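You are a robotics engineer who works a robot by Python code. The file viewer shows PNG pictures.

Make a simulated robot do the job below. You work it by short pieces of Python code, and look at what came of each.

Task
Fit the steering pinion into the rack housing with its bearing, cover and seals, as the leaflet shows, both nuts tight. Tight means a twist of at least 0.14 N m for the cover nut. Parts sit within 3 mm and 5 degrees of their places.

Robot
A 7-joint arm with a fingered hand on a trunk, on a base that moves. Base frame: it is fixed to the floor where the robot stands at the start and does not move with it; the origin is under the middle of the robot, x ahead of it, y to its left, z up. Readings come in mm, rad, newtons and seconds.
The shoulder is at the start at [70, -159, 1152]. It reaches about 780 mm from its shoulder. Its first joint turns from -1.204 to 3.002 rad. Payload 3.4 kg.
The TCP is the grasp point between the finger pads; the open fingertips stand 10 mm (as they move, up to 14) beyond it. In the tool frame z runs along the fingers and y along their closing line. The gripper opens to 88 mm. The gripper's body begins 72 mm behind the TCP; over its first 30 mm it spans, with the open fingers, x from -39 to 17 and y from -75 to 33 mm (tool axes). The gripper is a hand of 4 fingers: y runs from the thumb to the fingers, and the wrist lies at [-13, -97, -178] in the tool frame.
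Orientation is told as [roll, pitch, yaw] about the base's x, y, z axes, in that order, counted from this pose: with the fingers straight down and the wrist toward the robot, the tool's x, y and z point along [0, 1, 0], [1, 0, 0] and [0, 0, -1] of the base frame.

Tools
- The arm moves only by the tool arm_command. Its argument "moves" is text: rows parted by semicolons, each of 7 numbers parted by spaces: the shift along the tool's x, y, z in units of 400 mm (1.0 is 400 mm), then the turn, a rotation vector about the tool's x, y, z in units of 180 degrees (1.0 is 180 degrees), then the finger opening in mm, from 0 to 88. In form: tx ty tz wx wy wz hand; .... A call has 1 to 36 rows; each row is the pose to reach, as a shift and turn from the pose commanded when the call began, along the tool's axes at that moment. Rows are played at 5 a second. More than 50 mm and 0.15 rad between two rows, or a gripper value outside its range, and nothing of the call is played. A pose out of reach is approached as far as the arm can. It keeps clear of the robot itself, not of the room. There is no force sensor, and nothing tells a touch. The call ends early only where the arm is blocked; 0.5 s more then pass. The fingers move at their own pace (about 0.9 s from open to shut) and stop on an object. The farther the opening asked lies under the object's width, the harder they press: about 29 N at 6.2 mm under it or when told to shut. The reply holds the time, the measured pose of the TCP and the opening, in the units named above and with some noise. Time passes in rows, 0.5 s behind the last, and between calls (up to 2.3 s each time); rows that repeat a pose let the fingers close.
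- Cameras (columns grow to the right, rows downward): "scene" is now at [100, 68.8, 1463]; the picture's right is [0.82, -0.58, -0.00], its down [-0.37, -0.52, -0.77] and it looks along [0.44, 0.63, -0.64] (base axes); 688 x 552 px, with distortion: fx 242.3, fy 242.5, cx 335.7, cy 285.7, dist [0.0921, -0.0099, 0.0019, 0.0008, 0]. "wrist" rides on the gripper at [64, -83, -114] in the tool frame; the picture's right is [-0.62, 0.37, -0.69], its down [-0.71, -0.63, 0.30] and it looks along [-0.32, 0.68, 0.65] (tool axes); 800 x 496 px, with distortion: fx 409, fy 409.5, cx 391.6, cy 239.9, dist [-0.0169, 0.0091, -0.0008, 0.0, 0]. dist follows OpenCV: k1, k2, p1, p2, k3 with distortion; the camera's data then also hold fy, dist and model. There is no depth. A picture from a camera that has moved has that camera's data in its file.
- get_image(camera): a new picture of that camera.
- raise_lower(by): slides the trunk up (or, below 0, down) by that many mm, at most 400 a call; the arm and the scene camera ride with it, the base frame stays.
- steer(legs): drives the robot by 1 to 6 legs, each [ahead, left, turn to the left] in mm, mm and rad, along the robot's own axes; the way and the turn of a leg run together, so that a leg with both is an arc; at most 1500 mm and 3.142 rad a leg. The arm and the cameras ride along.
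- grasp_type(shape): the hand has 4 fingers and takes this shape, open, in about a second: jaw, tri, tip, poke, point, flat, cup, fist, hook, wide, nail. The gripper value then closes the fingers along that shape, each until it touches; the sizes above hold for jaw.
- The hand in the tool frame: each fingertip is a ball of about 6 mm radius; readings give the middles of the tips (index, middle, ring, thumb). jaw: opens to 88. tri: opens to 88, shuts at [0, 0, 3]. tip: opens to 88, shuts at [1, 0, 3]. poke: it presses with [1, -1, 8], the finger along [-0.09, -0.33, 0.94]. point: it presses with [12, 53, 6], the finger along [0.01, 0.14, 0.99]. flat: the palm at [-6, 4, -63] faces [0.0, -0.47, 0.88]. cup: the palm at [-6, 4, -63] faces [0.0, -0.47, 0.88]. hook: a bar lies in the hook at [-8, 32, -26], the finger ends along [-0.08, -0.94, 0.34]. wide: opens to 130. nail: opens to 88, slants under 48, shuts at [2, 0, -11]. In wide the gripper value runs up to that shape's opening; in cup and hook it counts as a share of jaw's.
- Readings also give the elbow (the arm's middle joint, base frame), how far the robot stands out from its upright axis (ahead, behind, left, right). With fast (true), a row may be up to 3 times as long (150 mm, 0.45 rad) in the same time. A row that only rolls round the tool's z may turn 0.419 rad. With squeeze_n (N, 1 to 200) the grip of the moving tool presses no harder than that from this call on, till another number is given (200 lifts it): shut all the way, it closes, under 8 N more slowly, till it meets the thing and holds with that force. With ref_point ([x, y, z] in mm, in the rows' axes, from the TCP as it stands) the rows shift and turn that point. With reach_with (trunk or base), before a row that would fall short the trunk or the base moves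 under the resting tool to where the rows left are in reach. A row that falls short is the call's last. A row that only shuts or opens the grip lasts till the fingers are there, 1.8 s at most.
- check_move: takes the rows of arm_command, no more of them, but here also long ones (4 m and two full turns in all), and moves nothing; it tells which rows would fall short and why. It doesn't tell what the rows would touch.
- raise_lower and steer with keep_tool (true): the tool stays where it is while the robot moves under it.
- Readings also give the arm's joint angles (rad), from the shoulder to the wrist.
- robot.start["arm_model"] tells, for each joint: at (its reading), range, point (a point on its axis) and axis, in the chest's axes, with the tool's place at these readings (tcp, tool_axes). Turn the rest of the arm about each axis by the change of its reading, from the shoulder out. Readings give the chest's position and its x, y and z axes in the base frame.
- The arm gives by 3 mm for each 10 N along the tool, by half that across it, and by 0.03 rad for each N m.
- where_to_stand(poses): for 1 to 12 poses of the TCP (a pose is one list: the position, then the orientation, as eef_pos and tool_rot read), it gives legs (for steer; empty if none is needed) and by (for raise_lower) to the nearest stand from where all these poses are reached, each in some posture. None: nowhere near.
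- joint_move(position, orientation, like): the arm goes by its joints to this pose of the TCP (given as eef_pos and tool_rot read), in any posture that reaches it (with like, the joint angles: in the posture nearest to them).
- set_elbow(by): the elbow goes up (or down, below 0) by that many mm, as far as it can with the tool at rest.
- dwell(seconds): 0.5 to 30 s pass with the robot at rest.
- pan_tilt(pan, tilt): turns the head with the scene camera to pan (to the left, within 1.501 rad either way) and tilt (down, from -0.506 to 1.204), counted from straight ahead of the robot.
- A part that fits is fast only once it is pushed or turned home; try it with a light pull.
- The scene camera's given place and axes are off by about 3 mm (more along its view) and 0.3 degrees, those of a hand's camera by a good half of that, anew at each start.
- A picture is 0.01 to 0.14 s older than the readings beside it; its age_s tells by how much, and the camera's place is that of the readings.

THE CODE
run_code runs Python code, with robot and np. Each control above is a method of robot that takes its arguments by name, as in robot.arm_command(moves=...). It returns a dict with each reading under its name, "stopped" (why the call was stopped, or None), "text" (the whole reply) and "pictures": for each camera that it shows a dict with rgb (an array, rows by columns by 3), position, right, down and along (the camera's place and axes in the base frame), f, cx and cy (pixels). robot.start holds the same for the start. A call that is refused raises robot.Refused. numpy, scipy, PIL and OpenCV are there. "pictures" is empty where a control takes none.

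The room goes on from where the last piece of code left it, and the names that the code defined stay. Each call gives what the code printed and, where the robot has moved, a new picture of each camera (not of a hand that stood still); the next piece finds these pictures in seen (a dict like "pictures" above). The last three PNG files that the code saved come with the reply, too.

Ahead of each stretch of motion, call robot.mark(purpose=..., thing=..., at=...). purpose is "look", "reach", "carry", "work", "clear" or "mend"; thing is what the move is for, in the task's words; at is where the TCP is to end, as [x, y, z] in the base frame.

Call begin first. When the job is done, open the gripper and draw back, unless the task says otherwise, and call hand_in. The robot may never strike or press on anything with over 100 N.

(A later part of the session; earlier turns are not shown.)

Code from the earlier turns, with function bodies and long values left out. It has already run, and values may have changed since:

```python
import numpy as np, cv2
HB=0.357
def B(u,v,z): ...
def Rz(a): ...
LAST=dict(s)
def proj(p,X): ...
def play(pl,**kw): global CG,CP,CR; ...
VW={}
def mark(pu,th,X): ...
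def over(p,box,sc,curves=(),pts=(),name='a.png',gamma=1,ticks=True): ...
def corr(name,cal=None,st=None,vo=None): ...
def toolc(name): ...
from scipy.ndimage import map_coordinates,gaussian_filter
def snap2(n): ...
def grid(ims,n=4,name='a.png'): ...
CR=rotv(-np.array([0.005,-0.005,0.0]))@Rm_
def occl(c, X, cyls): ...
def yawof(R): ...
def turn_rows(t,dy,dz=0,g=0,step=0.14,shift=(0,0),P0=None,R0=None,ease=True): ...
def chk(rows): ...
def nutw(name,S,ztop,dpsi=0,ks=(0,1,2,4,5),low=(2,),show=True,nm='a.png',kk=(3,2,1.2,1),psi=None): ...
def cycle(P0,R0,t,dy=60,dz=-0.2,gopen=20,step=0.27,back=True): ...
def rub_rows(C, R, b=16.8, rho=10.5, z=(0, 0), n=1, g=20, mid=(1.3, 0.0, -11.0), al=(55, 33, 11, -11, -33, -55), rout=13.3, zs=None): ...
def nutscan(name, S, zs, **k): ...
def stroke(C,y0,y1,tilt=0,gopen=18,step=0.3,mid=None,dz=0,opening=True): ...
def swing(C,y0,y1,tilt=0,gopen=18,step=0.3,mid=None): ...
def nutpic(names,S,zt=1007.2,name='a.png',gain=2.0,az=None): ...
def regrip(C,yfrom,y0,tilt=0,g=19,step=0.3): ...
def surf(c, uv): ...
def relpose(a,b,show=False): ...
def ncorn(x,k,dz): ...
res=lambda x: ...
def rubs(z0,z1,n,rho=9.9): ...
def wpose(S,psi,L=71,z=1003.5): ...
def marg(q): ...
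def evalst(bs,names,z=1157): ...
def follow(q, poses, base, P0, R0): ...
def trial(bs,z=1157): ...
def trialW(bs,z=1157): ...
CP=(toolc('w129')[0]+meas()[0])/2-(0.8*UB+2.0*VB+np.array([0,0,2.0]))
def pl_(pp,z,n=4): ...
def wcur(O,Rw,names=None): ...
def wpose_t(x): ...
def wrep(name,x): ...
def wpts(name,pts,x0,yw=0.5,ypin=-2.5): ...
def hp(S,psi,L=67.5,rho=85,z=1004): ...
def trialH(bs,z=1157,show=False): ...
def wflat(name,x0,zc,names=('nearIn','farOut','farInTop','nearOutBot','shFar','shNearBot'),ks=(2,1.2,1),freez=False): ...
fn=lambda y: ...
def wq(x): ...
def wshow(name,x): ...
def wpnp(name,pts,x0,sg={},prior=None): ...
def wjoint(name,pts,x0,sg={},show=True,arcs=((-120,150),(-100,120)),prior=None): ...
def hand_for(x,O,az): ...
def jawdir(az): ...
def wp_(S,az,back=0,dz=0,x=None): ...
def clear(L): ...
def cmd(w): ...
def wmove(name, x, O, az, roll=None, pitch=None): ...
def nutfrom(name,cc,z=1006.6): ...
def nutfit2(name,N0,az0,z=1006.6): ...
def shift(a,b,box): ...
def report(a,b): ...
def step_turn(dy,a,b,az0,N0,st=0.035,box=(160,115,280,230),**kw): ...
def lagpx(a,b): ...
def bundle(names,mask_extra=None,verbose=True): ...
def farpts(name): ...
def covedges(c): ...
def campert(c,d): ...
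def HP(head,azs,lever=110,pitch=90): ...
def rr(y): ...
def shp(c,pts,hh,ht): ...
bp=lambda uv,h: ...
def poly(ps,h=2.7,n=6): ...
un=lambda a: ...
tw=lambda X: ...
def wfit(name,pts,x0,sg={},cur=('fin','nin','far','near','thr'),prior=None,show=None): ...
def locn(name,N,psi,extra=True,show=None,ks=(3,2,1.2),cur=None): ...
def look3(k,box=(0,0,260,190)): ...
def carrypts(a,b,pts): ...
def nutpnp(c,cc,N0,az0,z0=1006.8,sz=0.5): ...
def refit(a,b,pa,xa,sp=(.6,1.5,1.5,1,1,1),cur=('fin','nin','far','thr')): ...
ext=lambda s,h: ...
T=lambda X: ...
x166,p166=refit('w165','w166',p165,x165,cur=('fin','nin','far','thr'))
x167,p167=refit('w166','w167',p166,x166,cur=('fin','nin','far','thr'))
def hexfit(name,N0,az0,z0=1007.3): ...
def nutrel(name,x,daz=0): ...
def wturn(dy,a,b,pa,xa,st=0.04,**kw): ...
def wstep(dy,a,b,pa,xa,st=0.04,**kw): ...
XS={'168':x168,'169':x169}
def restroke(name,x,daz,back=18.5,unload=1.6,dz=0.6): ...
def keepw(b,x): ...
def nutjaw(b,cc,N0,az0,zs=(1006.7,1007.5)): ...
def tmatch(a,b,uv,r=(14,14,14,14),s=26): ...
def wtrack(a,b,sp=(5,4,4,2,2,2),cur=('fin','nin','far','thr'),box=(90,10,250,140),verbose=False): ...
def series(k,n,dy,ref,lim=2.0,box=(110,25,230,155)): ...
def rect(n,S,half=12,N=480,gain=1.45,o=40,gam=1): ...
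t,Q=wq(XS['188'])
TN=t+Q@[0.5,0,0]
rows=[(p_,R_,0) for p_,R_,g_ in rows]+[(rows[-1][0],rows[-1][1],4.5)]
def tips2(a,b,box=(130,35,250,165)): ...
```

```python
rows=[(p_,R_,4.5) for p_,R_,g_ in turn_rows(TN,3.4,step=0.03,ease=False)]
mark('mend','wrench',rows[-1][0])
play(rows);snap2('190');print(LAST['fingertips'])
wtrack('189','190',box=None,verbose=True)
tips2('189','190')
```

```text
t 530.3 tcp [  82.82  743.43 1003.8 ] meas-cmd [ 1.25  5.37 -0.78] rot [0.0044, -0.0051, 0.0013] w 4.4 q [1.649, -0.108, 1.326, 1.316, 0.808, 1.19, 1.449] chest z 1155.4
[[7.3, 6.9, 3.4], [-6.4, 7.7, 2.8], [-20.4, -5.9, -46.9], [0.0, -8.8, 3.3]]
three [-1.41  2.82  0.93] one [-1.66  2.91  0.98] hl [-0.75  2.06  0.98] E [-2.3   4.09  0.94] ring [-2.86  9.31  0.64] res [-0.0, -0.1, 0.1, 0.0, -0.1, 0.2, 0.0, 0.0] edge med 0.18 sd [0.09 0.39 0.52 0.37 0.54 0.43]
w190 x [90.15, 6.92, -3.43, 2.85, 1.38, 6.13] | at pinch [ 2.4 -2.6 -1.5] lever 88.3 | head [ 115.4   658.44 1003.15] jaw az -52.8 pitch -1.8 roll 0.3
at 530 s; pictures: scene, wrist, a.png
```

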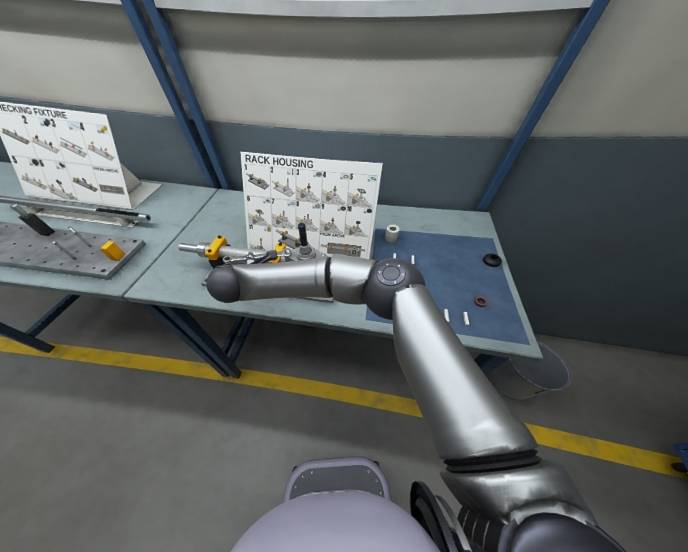

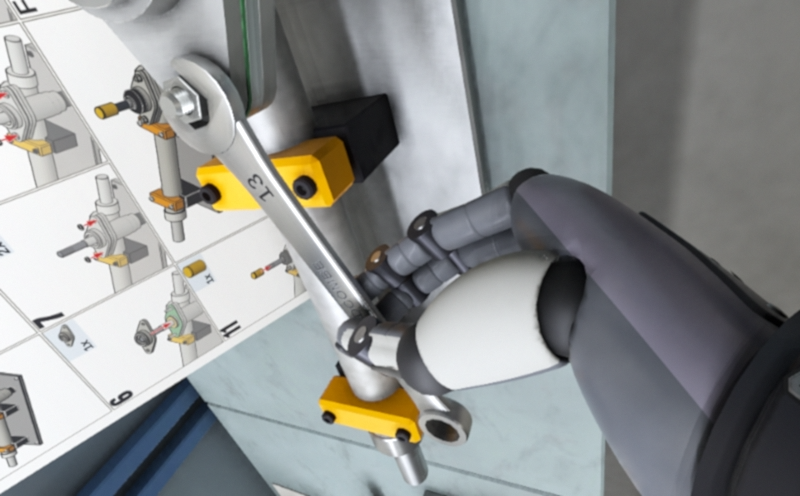

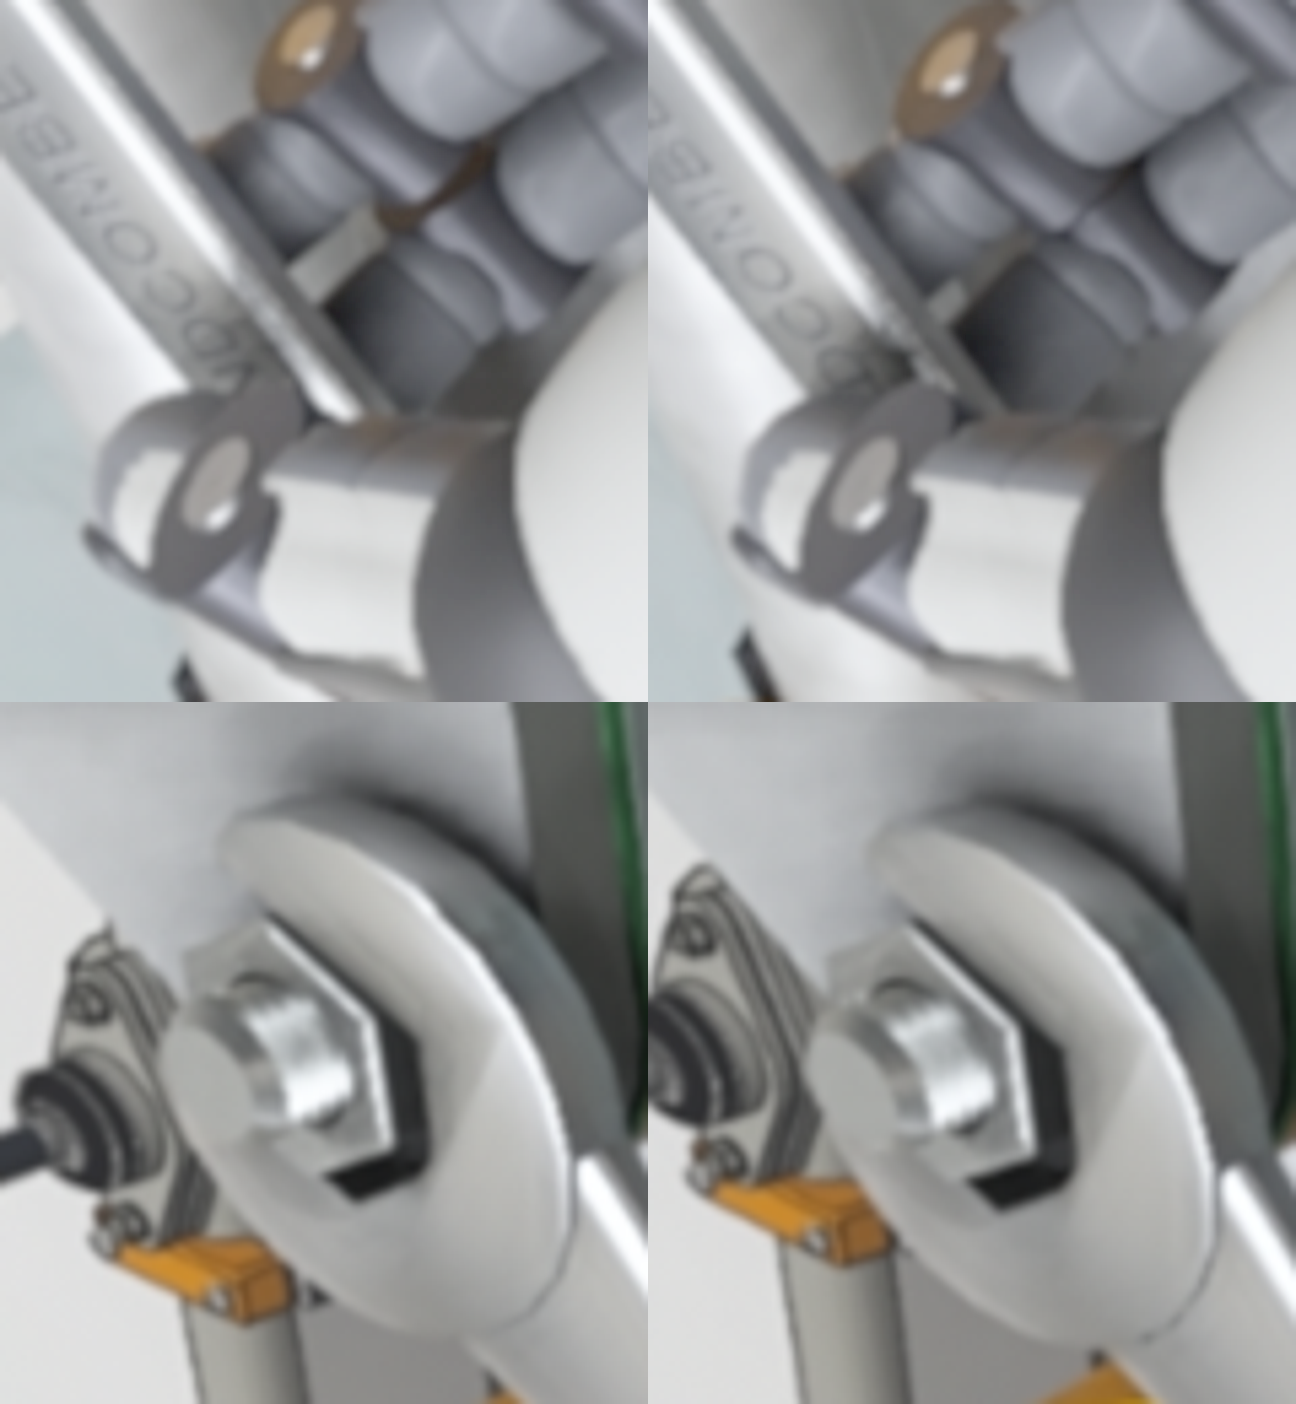

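```python
def topv(n,C,half=13,N=480,az=0):
    c=corr(n);gx,gy=np.meshgrid(np.linspace(-half,half,N),np.linspace(half,-half,N));e1=jawdir(az-90);e2=jawdir(az)
    X=C+gx[...,None]*e1+gy[...,None]*e2;uv=proj(c,X.reshape(-1,3)).reshape(N,N,2).astype(np.float32);im=cv2.remap(VW[n]['rgb'],uv[...,0],uv[...,1],cv2.INTER_CUBIC).copy()
    cv2.putText(im,n,(5,20),0,0.6,(255,0,0),2);return im
def ridgeaz(b,edge=(180,240),verbose=True):
    # azimuth of the bright top edges of the nut, in the bench frame and relative to the jaw
    c=corr('w'+b);P,R=toolc('w'+b);t,Q=wq(XS[b]);H=P+R@t;Rw=Rz(-HB)@R@Q;az=np.degrees(np.arctan2(Rw[1,0],Rw[0,0]))
    g=cv2.cvtColor(VW['w'+b]['rgb'],cv2.COLOR_RGB2GRAY).astype(float);C=H+[0,0,3.6];out=[]
    for na in (210,270):
        d=jawdir(az+na);tt=np.cross([0,0,1],d);s=np.linspace(-2.3,2.3,15);r=np.arange(2.5,9,0.04)
        X=C+r[None,:,None]*d+s[:,None,None]*tt;uv=proj(c,X.reshape(-1,3));v=map_coordinates(g,[uv[:,1],uv[:,0]],order=3).reshape(len(s),-1)
        from scipy.ndimage import gaussian_filter1d as gf
        dv=-gf(v,4,axis=1,order=1);m=dv.mean(0);i0=m.argmax();w_=slice(max(i0-14,0),i0+15);pos=r[w_][dv[:,w_].argmax(1)]
        k_=np.polyfit(s,pos,1);out.append((az-np.degrees(np.arctan(k_[0])),k_[1]))
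    if verbose: print(b,'jaw az %.1f'%az,'nut az %.1f %.1f'%(out[0][0],out[1][0]),'rel %.1f %.1f'%(out[0][0]-az,out[1][0]-az),'r %.1f %.1f'%(out[0][1],out[1][1]))
    return out
XS['166']=x166;XS['167']=x167
for b in ['167','168','169','170','171','172','173','174','175','176','177']+[str(k) for k in range(181,191)]: ridgeaz(b)
def hc(b): P,R=toolc('w'+b);return P+R@XS[b][:3]+[0,0,3.6]
grid([topv('w'+b,hc(b),az=-56) for b in ('188','189','190')],3)
```

```text
167 jaw az -0.2 nut az -1.9 0.3 rel -1.7 0.4 r 6.2 7.4
168 jaw az -0.7 nut az -1.7 -0.8 rel -1.0 -0.1 r 6.6 7.6
169 jaw az -9.0 nut az -10.0 -8.5 rel -0.9 0.5 r 6.7 7.5
170 jaw az -15.0 nut az -14.9 -13.9 rel 0.1 1.1 r 6.9 7.4
171 jaw az -21.3 nut az -20.3 -19.0 rel 1.1 2.3 r 6.7 7.3
172 jaw az -26.9 nut az -26.6 -24.4 rel 0.3 2.5 r 6.8 7.4
173 jaw az -33.1 nut az -32.3 -31.1 rel 0.8 2.0 r 6.6 7.4
174 jaw az -39.0 nut az -37.8 -36.6 rel 1.2 2.4 r 6.6 7.4
175 jaw az -45.0 nut az -44.7 -43.3 rel 0.3 1.7 r 6.6 7.4
176 jaw az -52.4 nut az -51.0 -50.5 rel 1.5 1.9 r 6.6 7.4
177 jaw az -59.2 nut az -58.8 -57.4 rel 0.4 1.7 r 6.5 7.4
181 jaw az 1.4 nut az -0.4 -7.3 rel -1.7 -8.6 r 3.1 5.7
182 jaw az -6.1 nut az -5.8 -11.9 rel 0.3 -5.7 r 4.4 6.1
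183 jaw az -13.9 nut az -13.4 -18.5 rel 0.5 -4.6 r 4.6 6.3
184 jaw az -21.7 nut az -21.0 -22.7 rel 0.7 -1.0 r 5.3 6.4
185 jaw az -30.3 nut az -30.2 -30.0 rel 0.1 0.3 r 6.1 6.5
186 jaw az -39.2 nut az -39.2 -39.0 rel 0.0 0.2 r 6.1 6.7
187 jaw az -48.9 nut az -48.8 -48.8 rel 0.0 0.0 r 6.2 6.6
188 jaw az -58.0 nut az -58.2 -58.0 rel -0.2 -0.0 r 6.2 6.7
189 jaw az -55.7 nut az -58.1 -59.4 rel -2.4 -3.7 r 4.9 6.4
190 jaw az -52.8 nut az -56.6 -58.6 rel -3.9 -5.9 r 4.6 6.3
at 530 s; pictures: a.png
```

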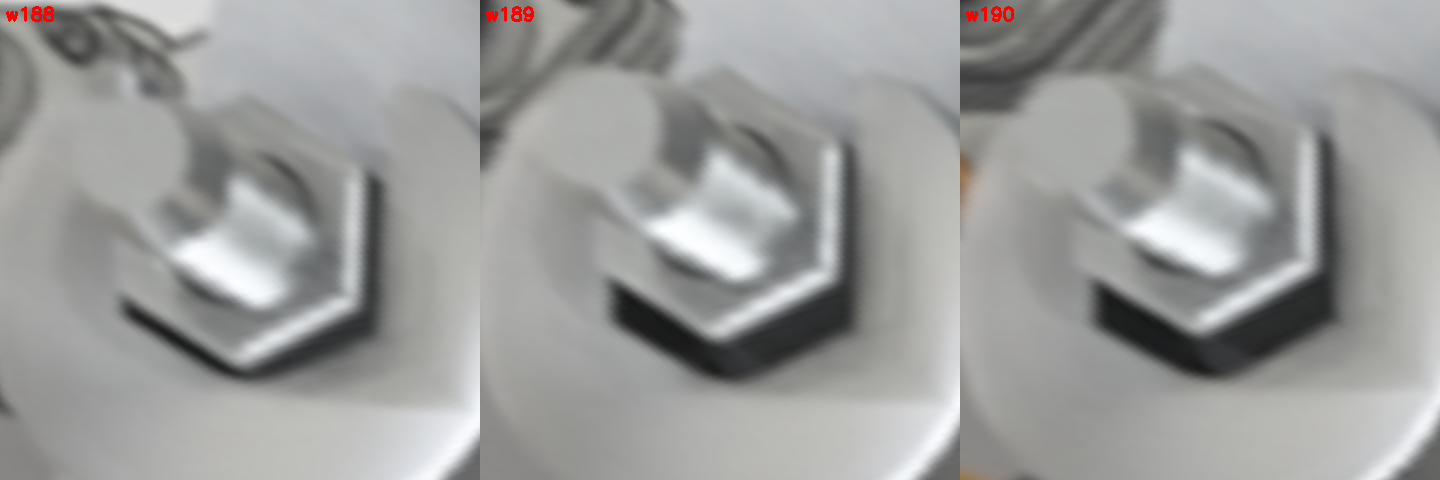

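```python
t,Q=wq(XS['190']);TN=t+Q@[1.5,0,0]
rows=[(p_,R_,4.5) for p_,R_,g_ in turn_rows(TN,2.7,step=0.03,ease=False)]
mark('mend','wrench',rows[-1][0])
play(rows);snap2('191');print(LAST['fingertips'])
wtrack('190','191',box=None,verbose=True);ridgeaz('191')
tips2('190','191');grid([topv('w'+b,hc(b),az=-56) for b in ('188','190','191')],3,name='b.png')
```

```text
t 531.2 tcp [  78.71  740.69 1003.8 ] meas-cmd [ 1.12  4.33 -0.78] rot [0.0043, -0.003, 0.0011] w 4.2 q [1.655, -0.072, 1.325, 1.372, 0.803, 1.166, 1.435] chest z 1155.4
[[6.5, 8.9, 4.1], [-6.4, 7.7, 2.8], [-20.4, -5.9, -46.9], [0.0, -8.8, 3.3]]
three [ 0.08 -0.81  0.99] one [ 0.23 -0.86  0.99] hl [-0.03 -0.42  0.99] E [ 0.66 -1.53  0.88] ring [ 0.71 -3.81  0.95] res [0.0, 0.0, -0.1, -0.0, -0.1, -0.0, -0.1, -0.0, 0.0, 0.1] edge med 0.28 sd [0.08 0.39 0.51 0.37 0.26 0.22]
w191 x [90.33, 7.3, -2.87, 3.04, 1.21, 5.72] | at pinch [ 2.4 -1.6 -1.2] lever 88.4 | head [ 116.06  658.78 1004.06] jaw az -49.9 pitch -1.5 roll 0.2
191 jaw az -49.9 nut az -52.6 -55.9 rel -2.6 -6.0 r 4.5 6.3
at 531 s; pictures: scene, wrist, a.png, b.png
```

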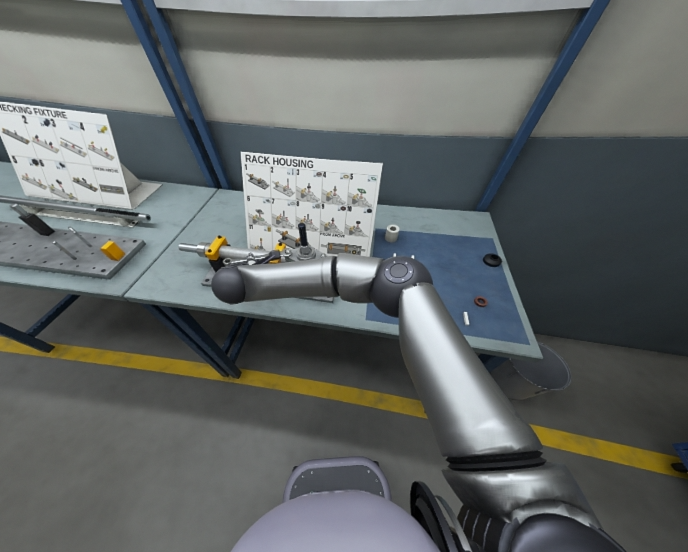

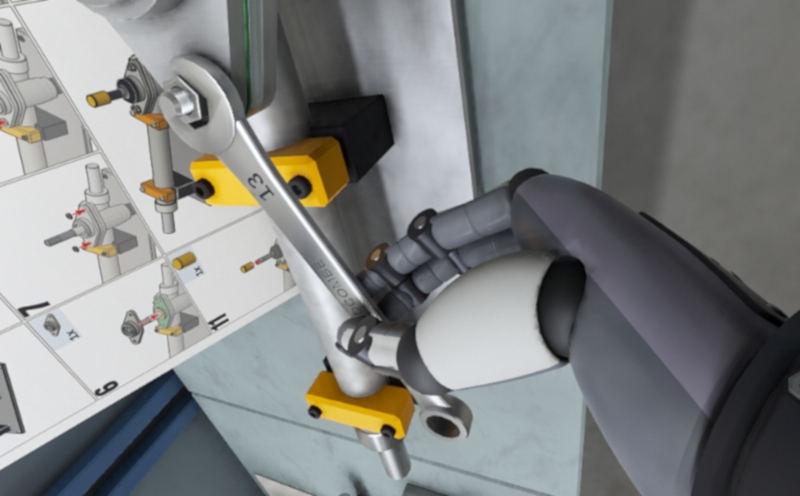

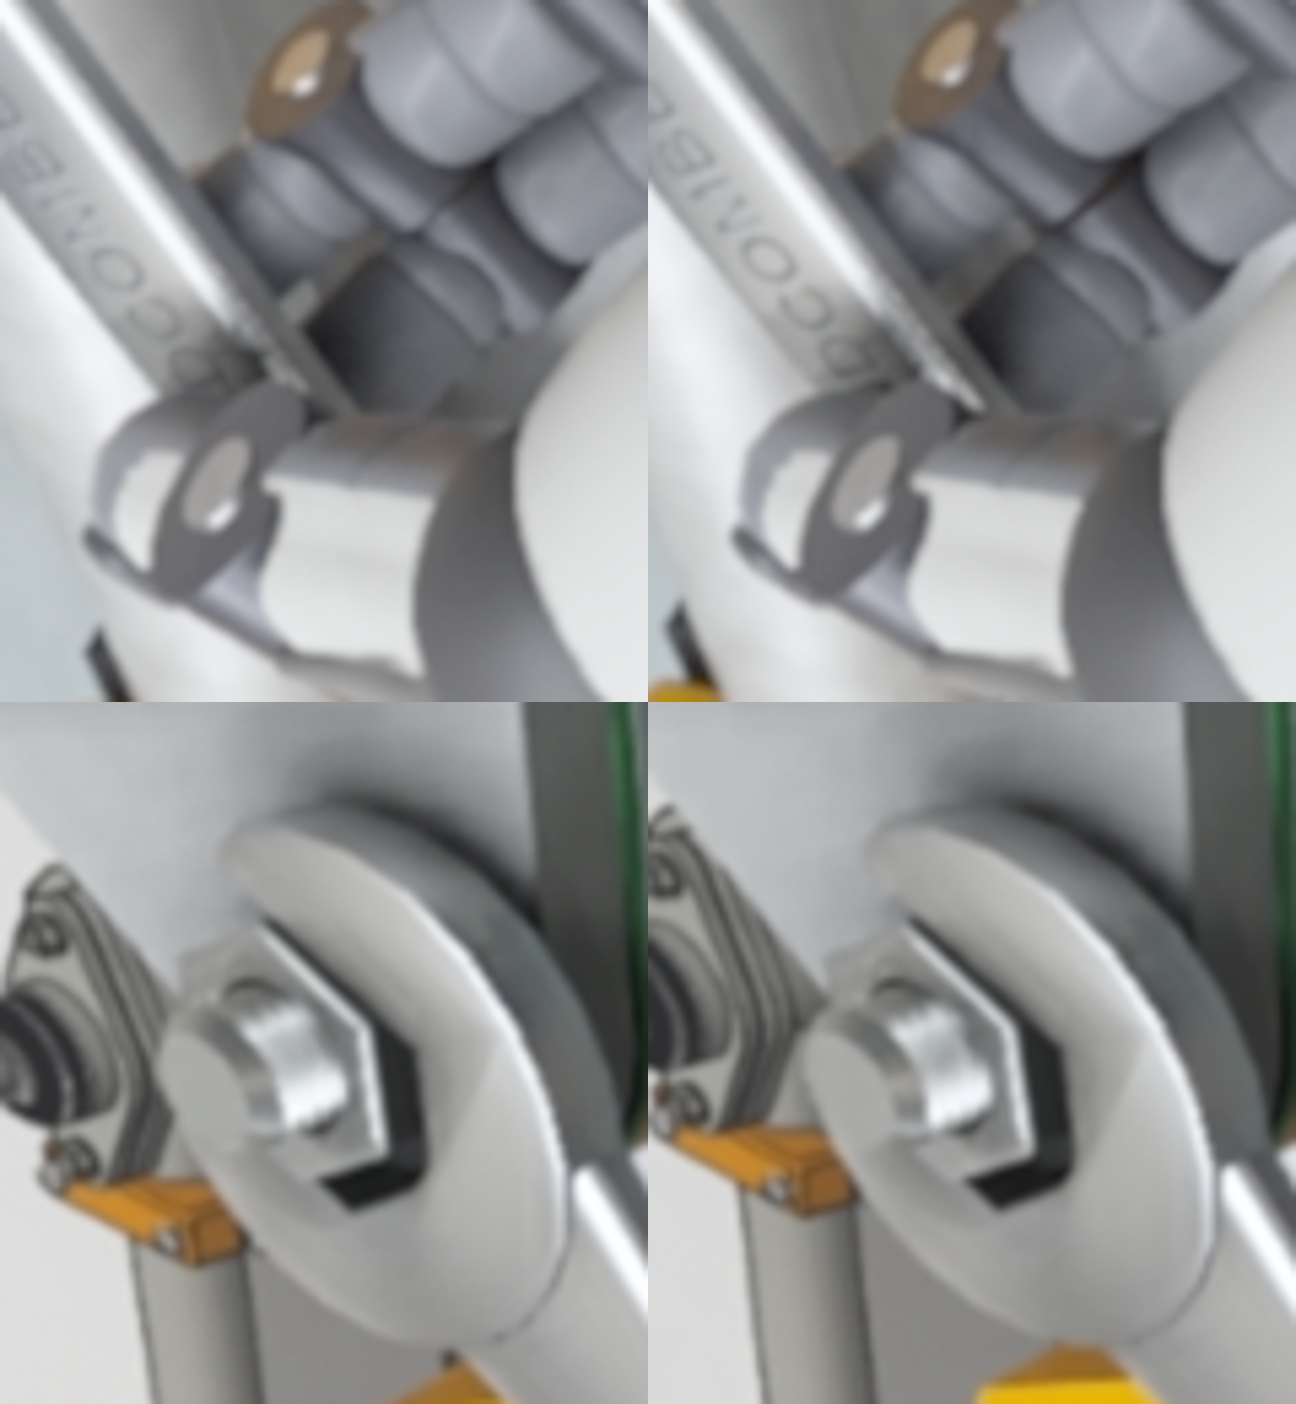

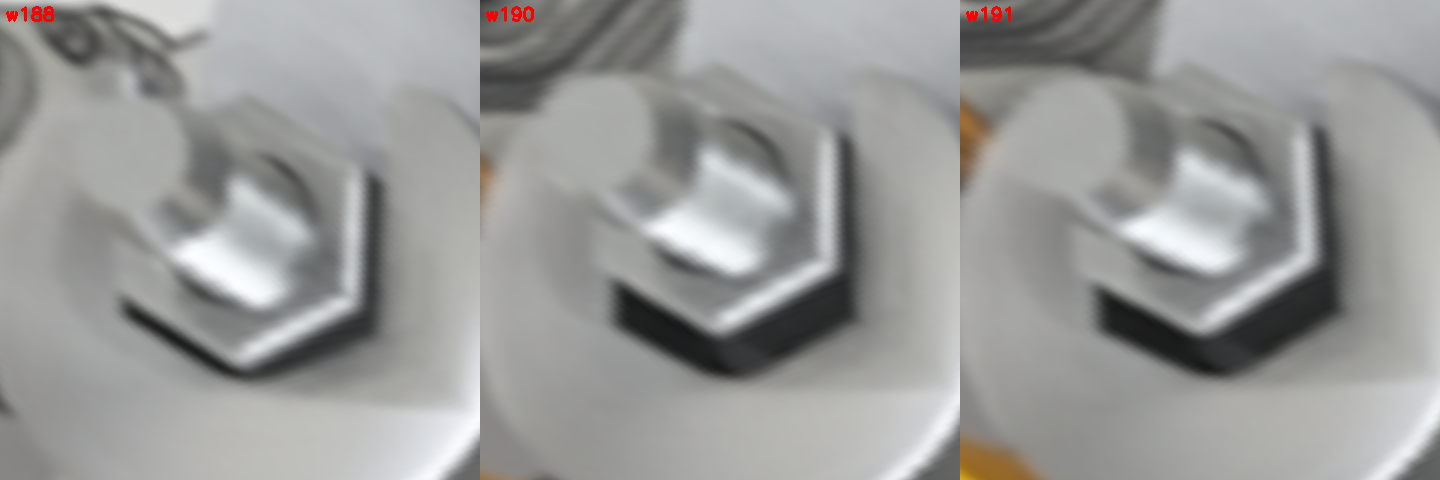

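```python
def topv2(b,N=600,half=12):
    c=corr('w'+b);P,R=toolc('w'+b);H=P+R@XS[b][:3];C=np.r_[H[:2],H[2]+3.6];a=C-c['position'];az=np.degrees(np.arctan2(a[1],a[0])-HB)
    C2=C+un(a*[1,1,0])*3;im=topv('w'+b,C2,half=half,N=N,az=az);im=np.clip((im.astype(float)-90)*2.2,0,255).astype(np.uint8)
    cv2.putText(im,'%s h %.1f d %.1f'%(b,-a[2],np.linalg.norm(a[:2])),(5,20),0,0.7,(255,0,0),2);return im
grid([topv2(b,N=480) for b in ('168','171','174','177','182','184','186','188','191')],3)
```

```text
at 531 s; pictures: a.png
```

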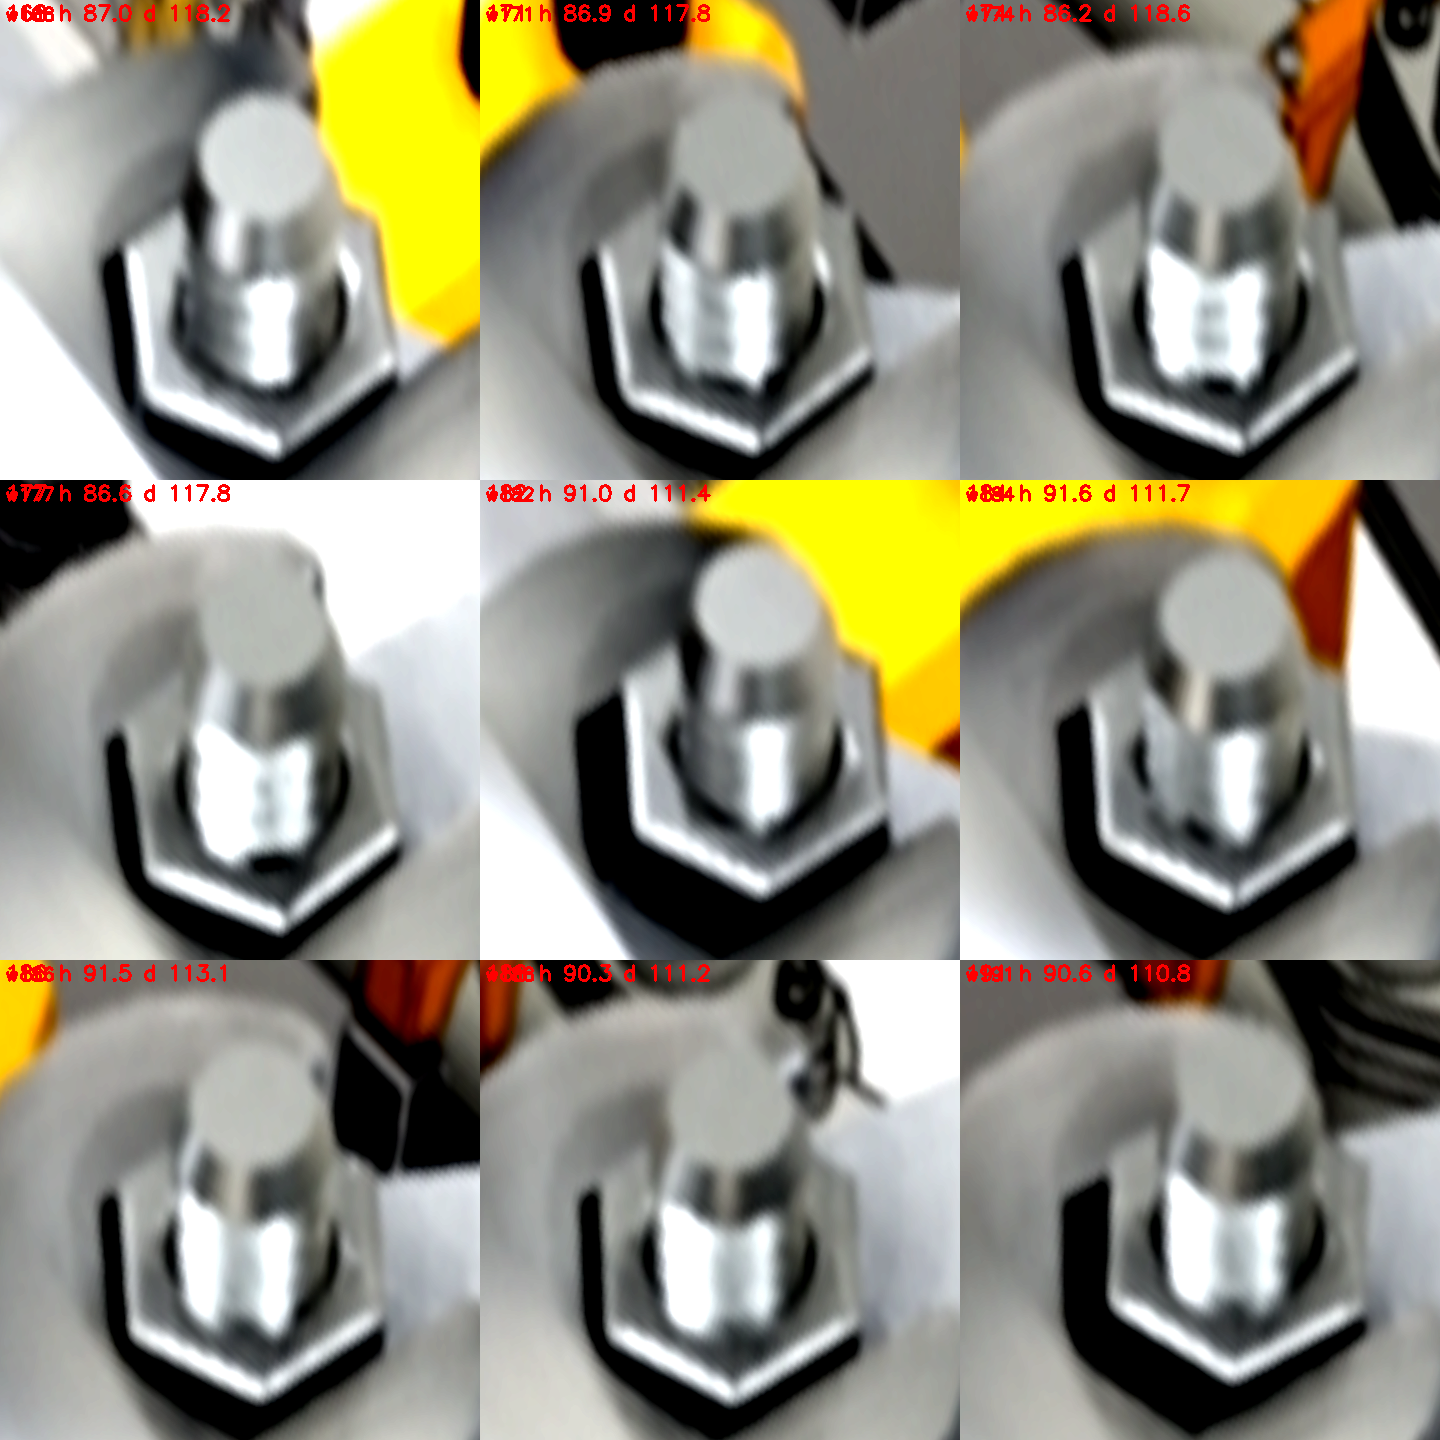

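```python
rows=[(CP.copy(),CR.copy(),8.5)]+[(p_,R_,8.5) for p_,R_,g_ in turn_rows(TN,2.7,step=0.02,ease=False)]
mark('mend','wrench',rows[-1][0])
play(rows);snap2('192');print(LAST['fingertips'])
wtrack('191','192',box=None,verbose=True);ridgeaz('192')
tips2('191','192');grid([topv('w'+b,hc(b),az=-56) for b in ('190','191','192')],3,name='b.png')
```

```text
t 533.5 tcp [  73.8   739.54 1004.5 ] meas-cmd [ 0.11  5.06 -0.08] rot [0.0009, -0.0095, -0.0008] w 9.0 q [1.663, -0.04, 1.321, 1.422, 0.796, 1.145, 1.419] chest z 1155.4
[[7.3, 10.5, 2.6], [-6.0, 9.4, 4.4], [-20.4, -5.9, -46.9], [-0.1, -11.0, 2.6]]
three [ 1.79 -3.57  0.95] one [ 1.93 -3.96  0.99] hl [ 1.26 -2.4   0.97] E [ -5.7  -15.39   0.75] ring [  1.24 -14.3    0.97] res [-0.1, -0.1, -0.1, 0.0, 0.0, -0.2, 2.7, 3.1, -0.1, 0.0] edge med 0.16 sd [0.09 0.41 0.53 0.39 0.27 0.22]
w192 x [90.98, 8.05, -2.8, 3.45, 1.75, 3.65] | at pinch [ 2.4  2.3 -0.3] lever 88.8 | head [ 116.1   657.76 1005.45] jaw az -47.8 pitch 1.1 roll -0.4
192 jaw az -47.8 nut az -51.0 -51.9 rel -3.3 -4.1 r 4.9 6.3
at 533 s; pictures: scene, wrist, a.png, b.png
```

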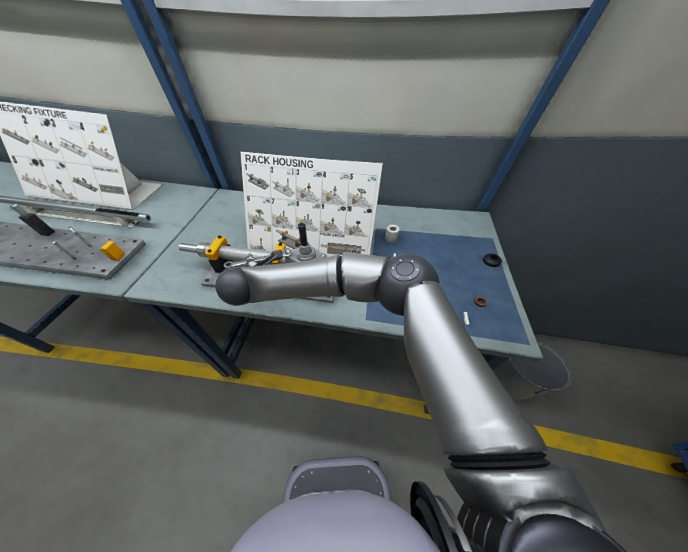

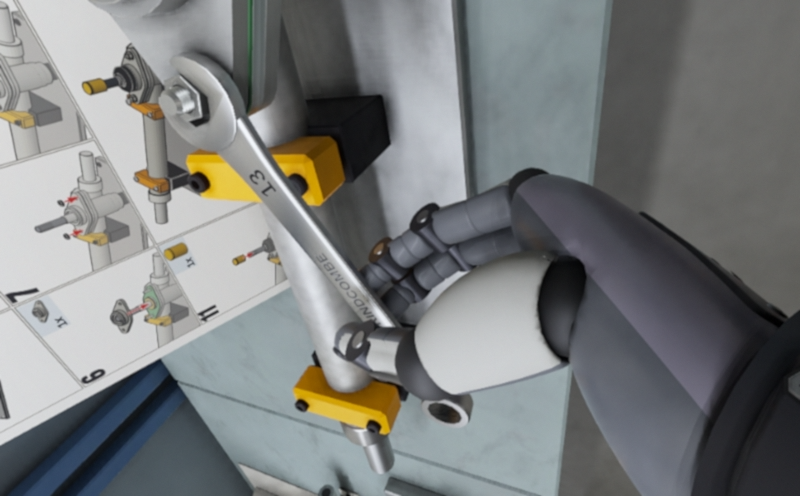

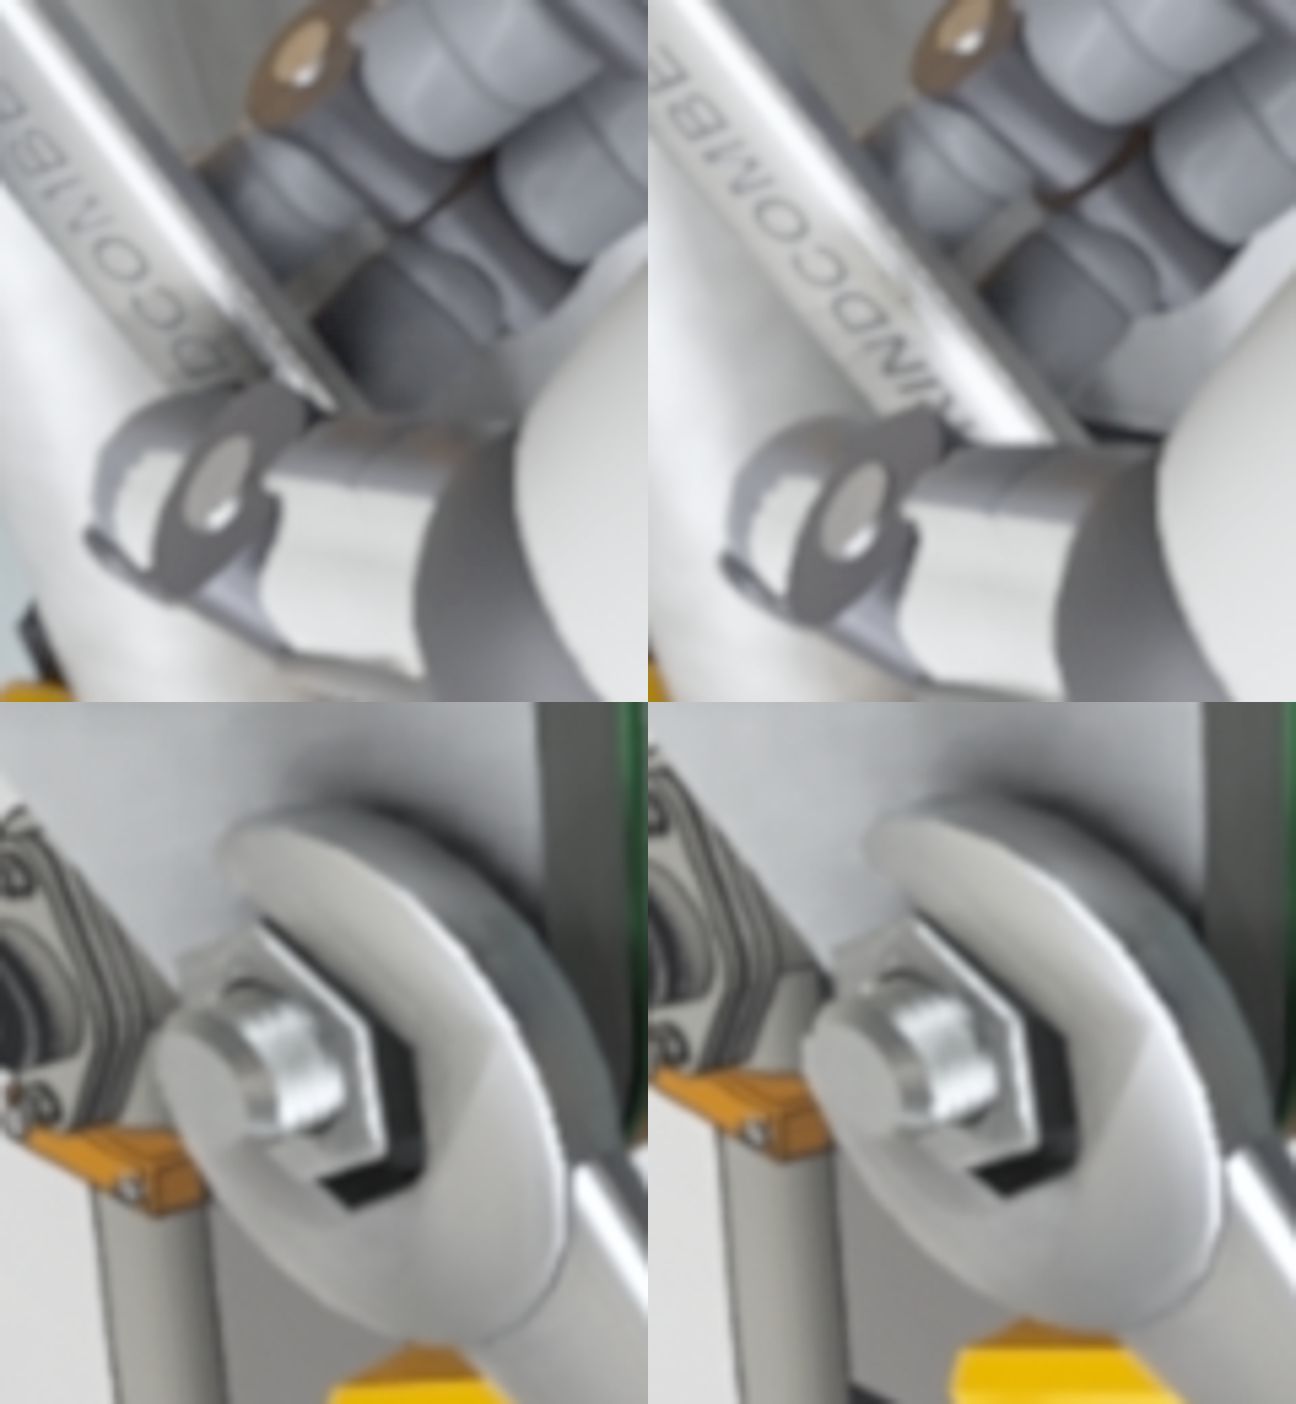

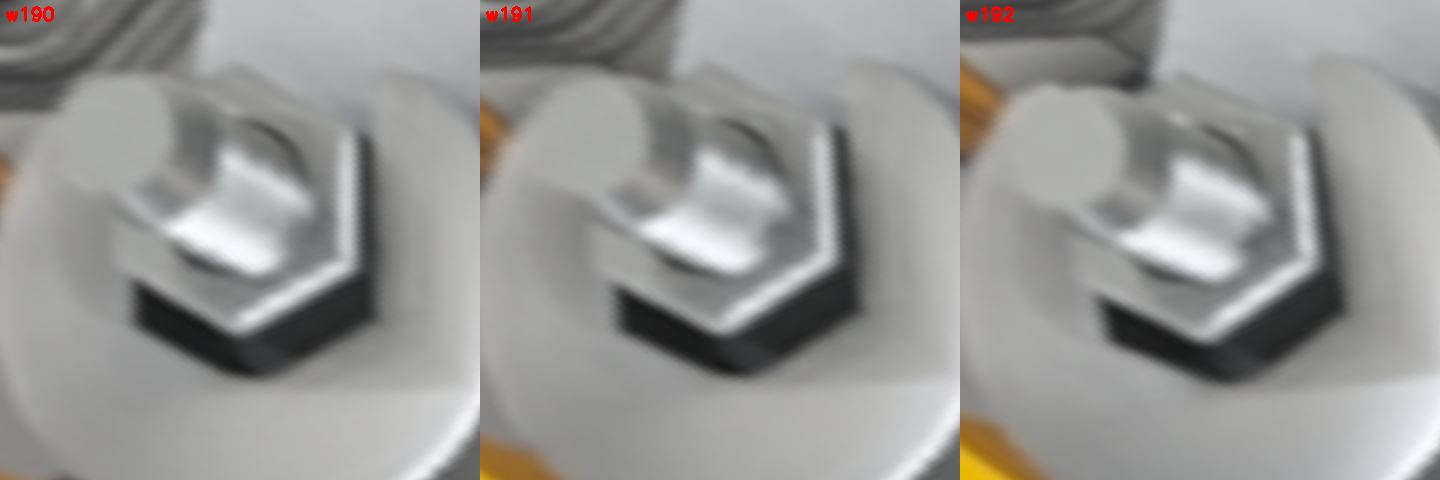

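```python
GW=1.0
t,Q=wq(XS['192']);TN=t+Q@[1.5,0,0]
rows=[(CP.copy(),CR.copy(),GW)]+[(p_,R_,GW) for p_,R_,g_ in turn_rows(TN,-12.5,step=0.05)]
mark('work','left cover nut',rows[-1][0])
play(rows,squeeze_n=200);snap2('193');print(LAST['fingertips'])
wtrack('192','193',box=None,verbose=True);ridgeaz('193')
tips2('192','193')
```

```text
t 535.7 tcp [  92.59  747.58 1003.3 ] meas-cmd [ 0.06  5.79 -1.28] rot [0.0008, -0.0079, 0.0053] w 0.0 q [1.632, -0.211, 1.328, 1.148, 0.833, 1.251, 1.47] chest z 1155.4
[[8.3, 4.7, 3.2], [-6.7, 4.9, 4.7], [-21.5, -4.6, -55.3], [0.4, -3.6, 2.6]]
three [-4.78  1.2   0.96] one [-4.94  1.63  0.96] hl [-2.84 -0.01  0.97] E [-6.05  3.81  0.82] ring [-6.36 10.89  0.61] res [0.1, 0.1, 0.0, -0.0, -0.1, 0.1, 0.0, 0.0] edge med 0.23 sd [0.09 0.4  0.53 0.41 0.54 0.45]
w193 x [91.45, 7.94, -1.84, 5.64, 1.67, 5.82] | at pinch [ 2.4 -1.3  0.3] lever 89.6 | head [ 116.35  658.32 1003.7 ] jaw az -59.9 pitch -1.1 roll -2.4
193 jaw az -59.9 nut az -61.0 -61.5 rel -1.1 -1.6 r 5.3 6.6
at 536 s; pictures: scene, wrist, a.png
```

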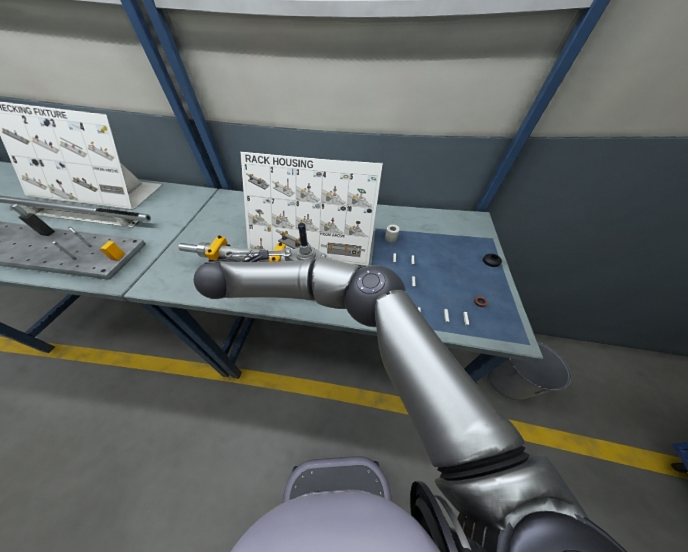

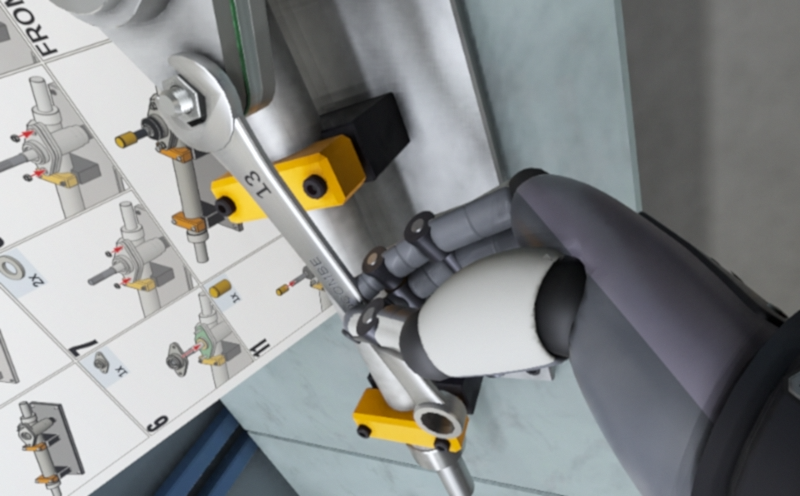

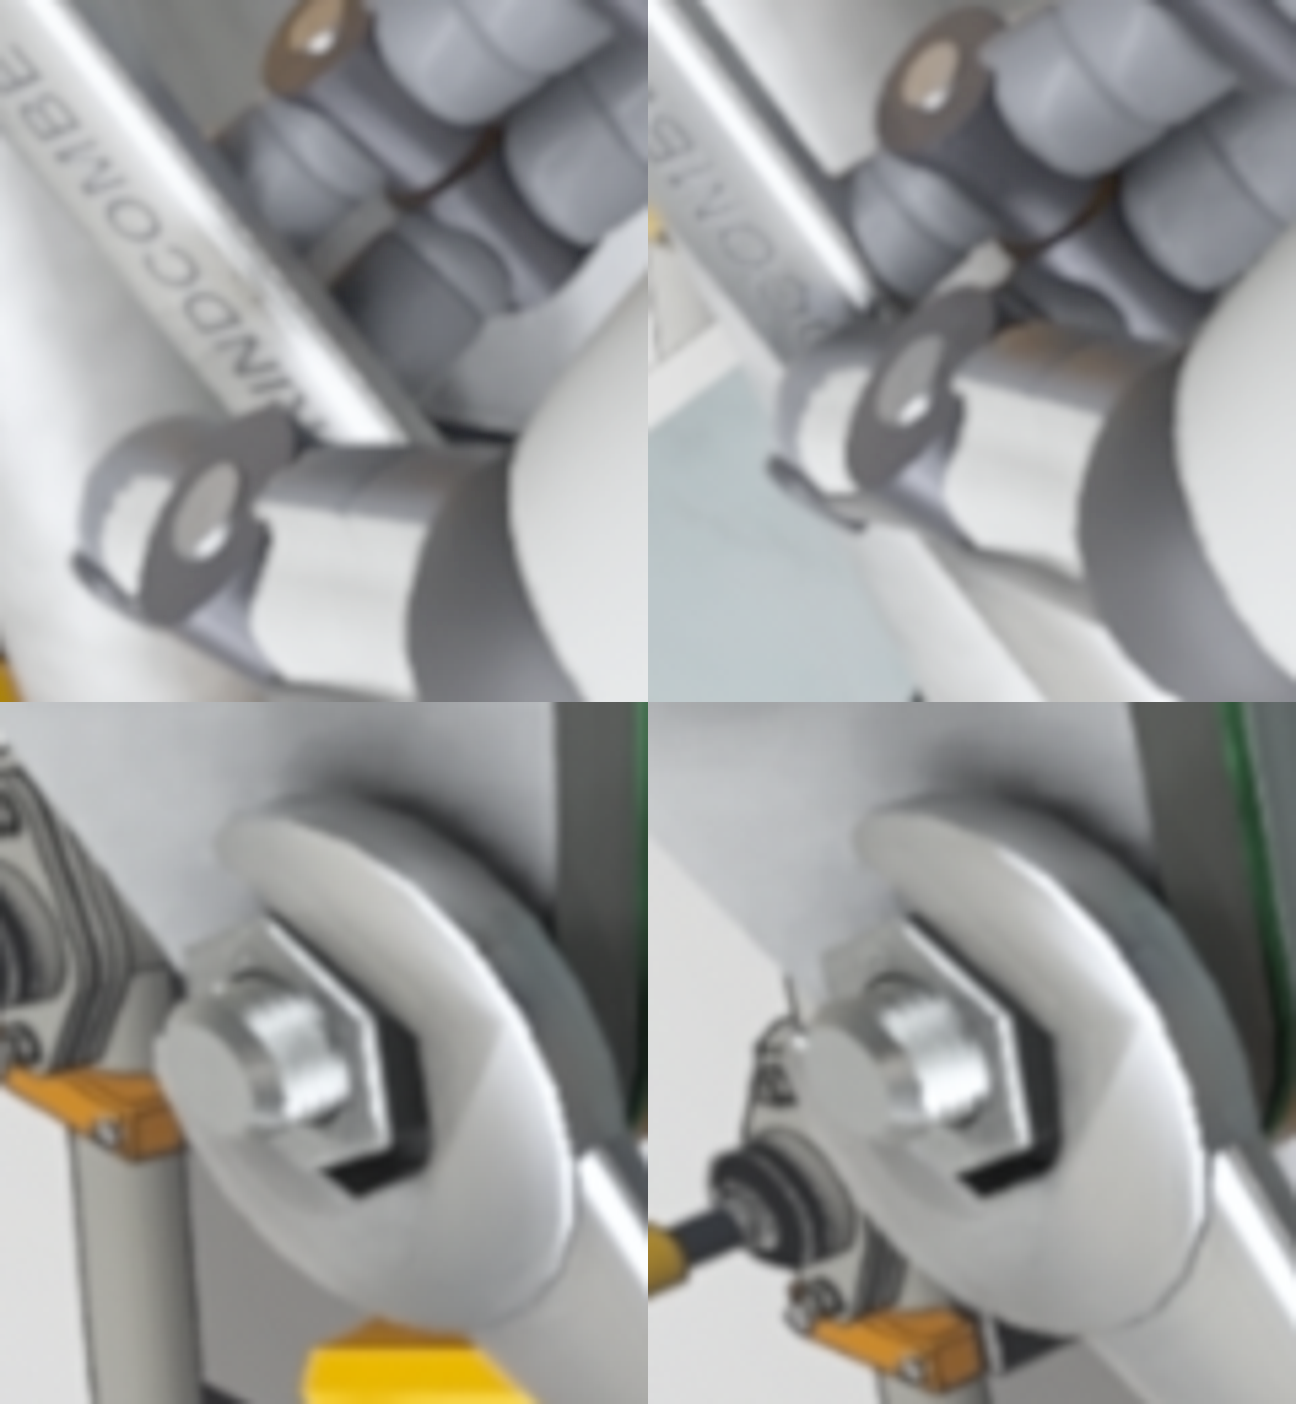

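```python
GW=2.7
rows=[(CP.copy(),CR.copy(),GW)]+[(p_,R_,GW) for p_,R_,g_ in turn_rows(TN,1.8,step=0.04,ease=False)]
mark('work','left cover nut',rows[-1][0])
play(rows);snap2('194');print(LAST['fingertips'])
wtrack('193','194',box=None,verbose=True);ridgeaz('194')
tips2('193','194')
```

```text
t 537.2 tcp [  89.48  747.24 1004.3 ] meas-cmd [-0.24  6.25 -0.28] rot [-0.0019, -0.0081, 0.0019] w 5.0 q [1.637, -0.185, 1.326, 1.192, 0.829, 1.237, 1.464] chest z 1155.4
[[8.1, 9.5, 3.1], [-7.0, 7.8, 3.6], [-21.7, -5.1, -54.0], [1.4, -6.6, 3.0]]
three [-0.12 -1.48  0.92] one [-0.25 -1.54  0.94] hl [-1.2  -0.92  0.96] E [-0.34 -1.91  0.9 ] ring [-8.85 -1.83  0.5 ] res [-0.1, -0.1, 0.1, -0.1, 0.3, -0.0, -0.0, -0.1] edge med 0.14 sd [0.09 0.41 0.54 0.48 0.56 0.46]
w194 x [91.94, 8.02, -2.2, 4.2, 2.47, 4.91] | at pinch [2.4 0.2 1.4] lever 90.0 | head [ 116.06  657.84 1005.46] jaw az -59.1 pitch -0.1 roll -1.0
194 jaw az -59.1 nut az -61.1 -60.8 rel -2.0 -1.7 r 6.0 6.5
at 537 s; pictures: scene, wrist, a.png
```

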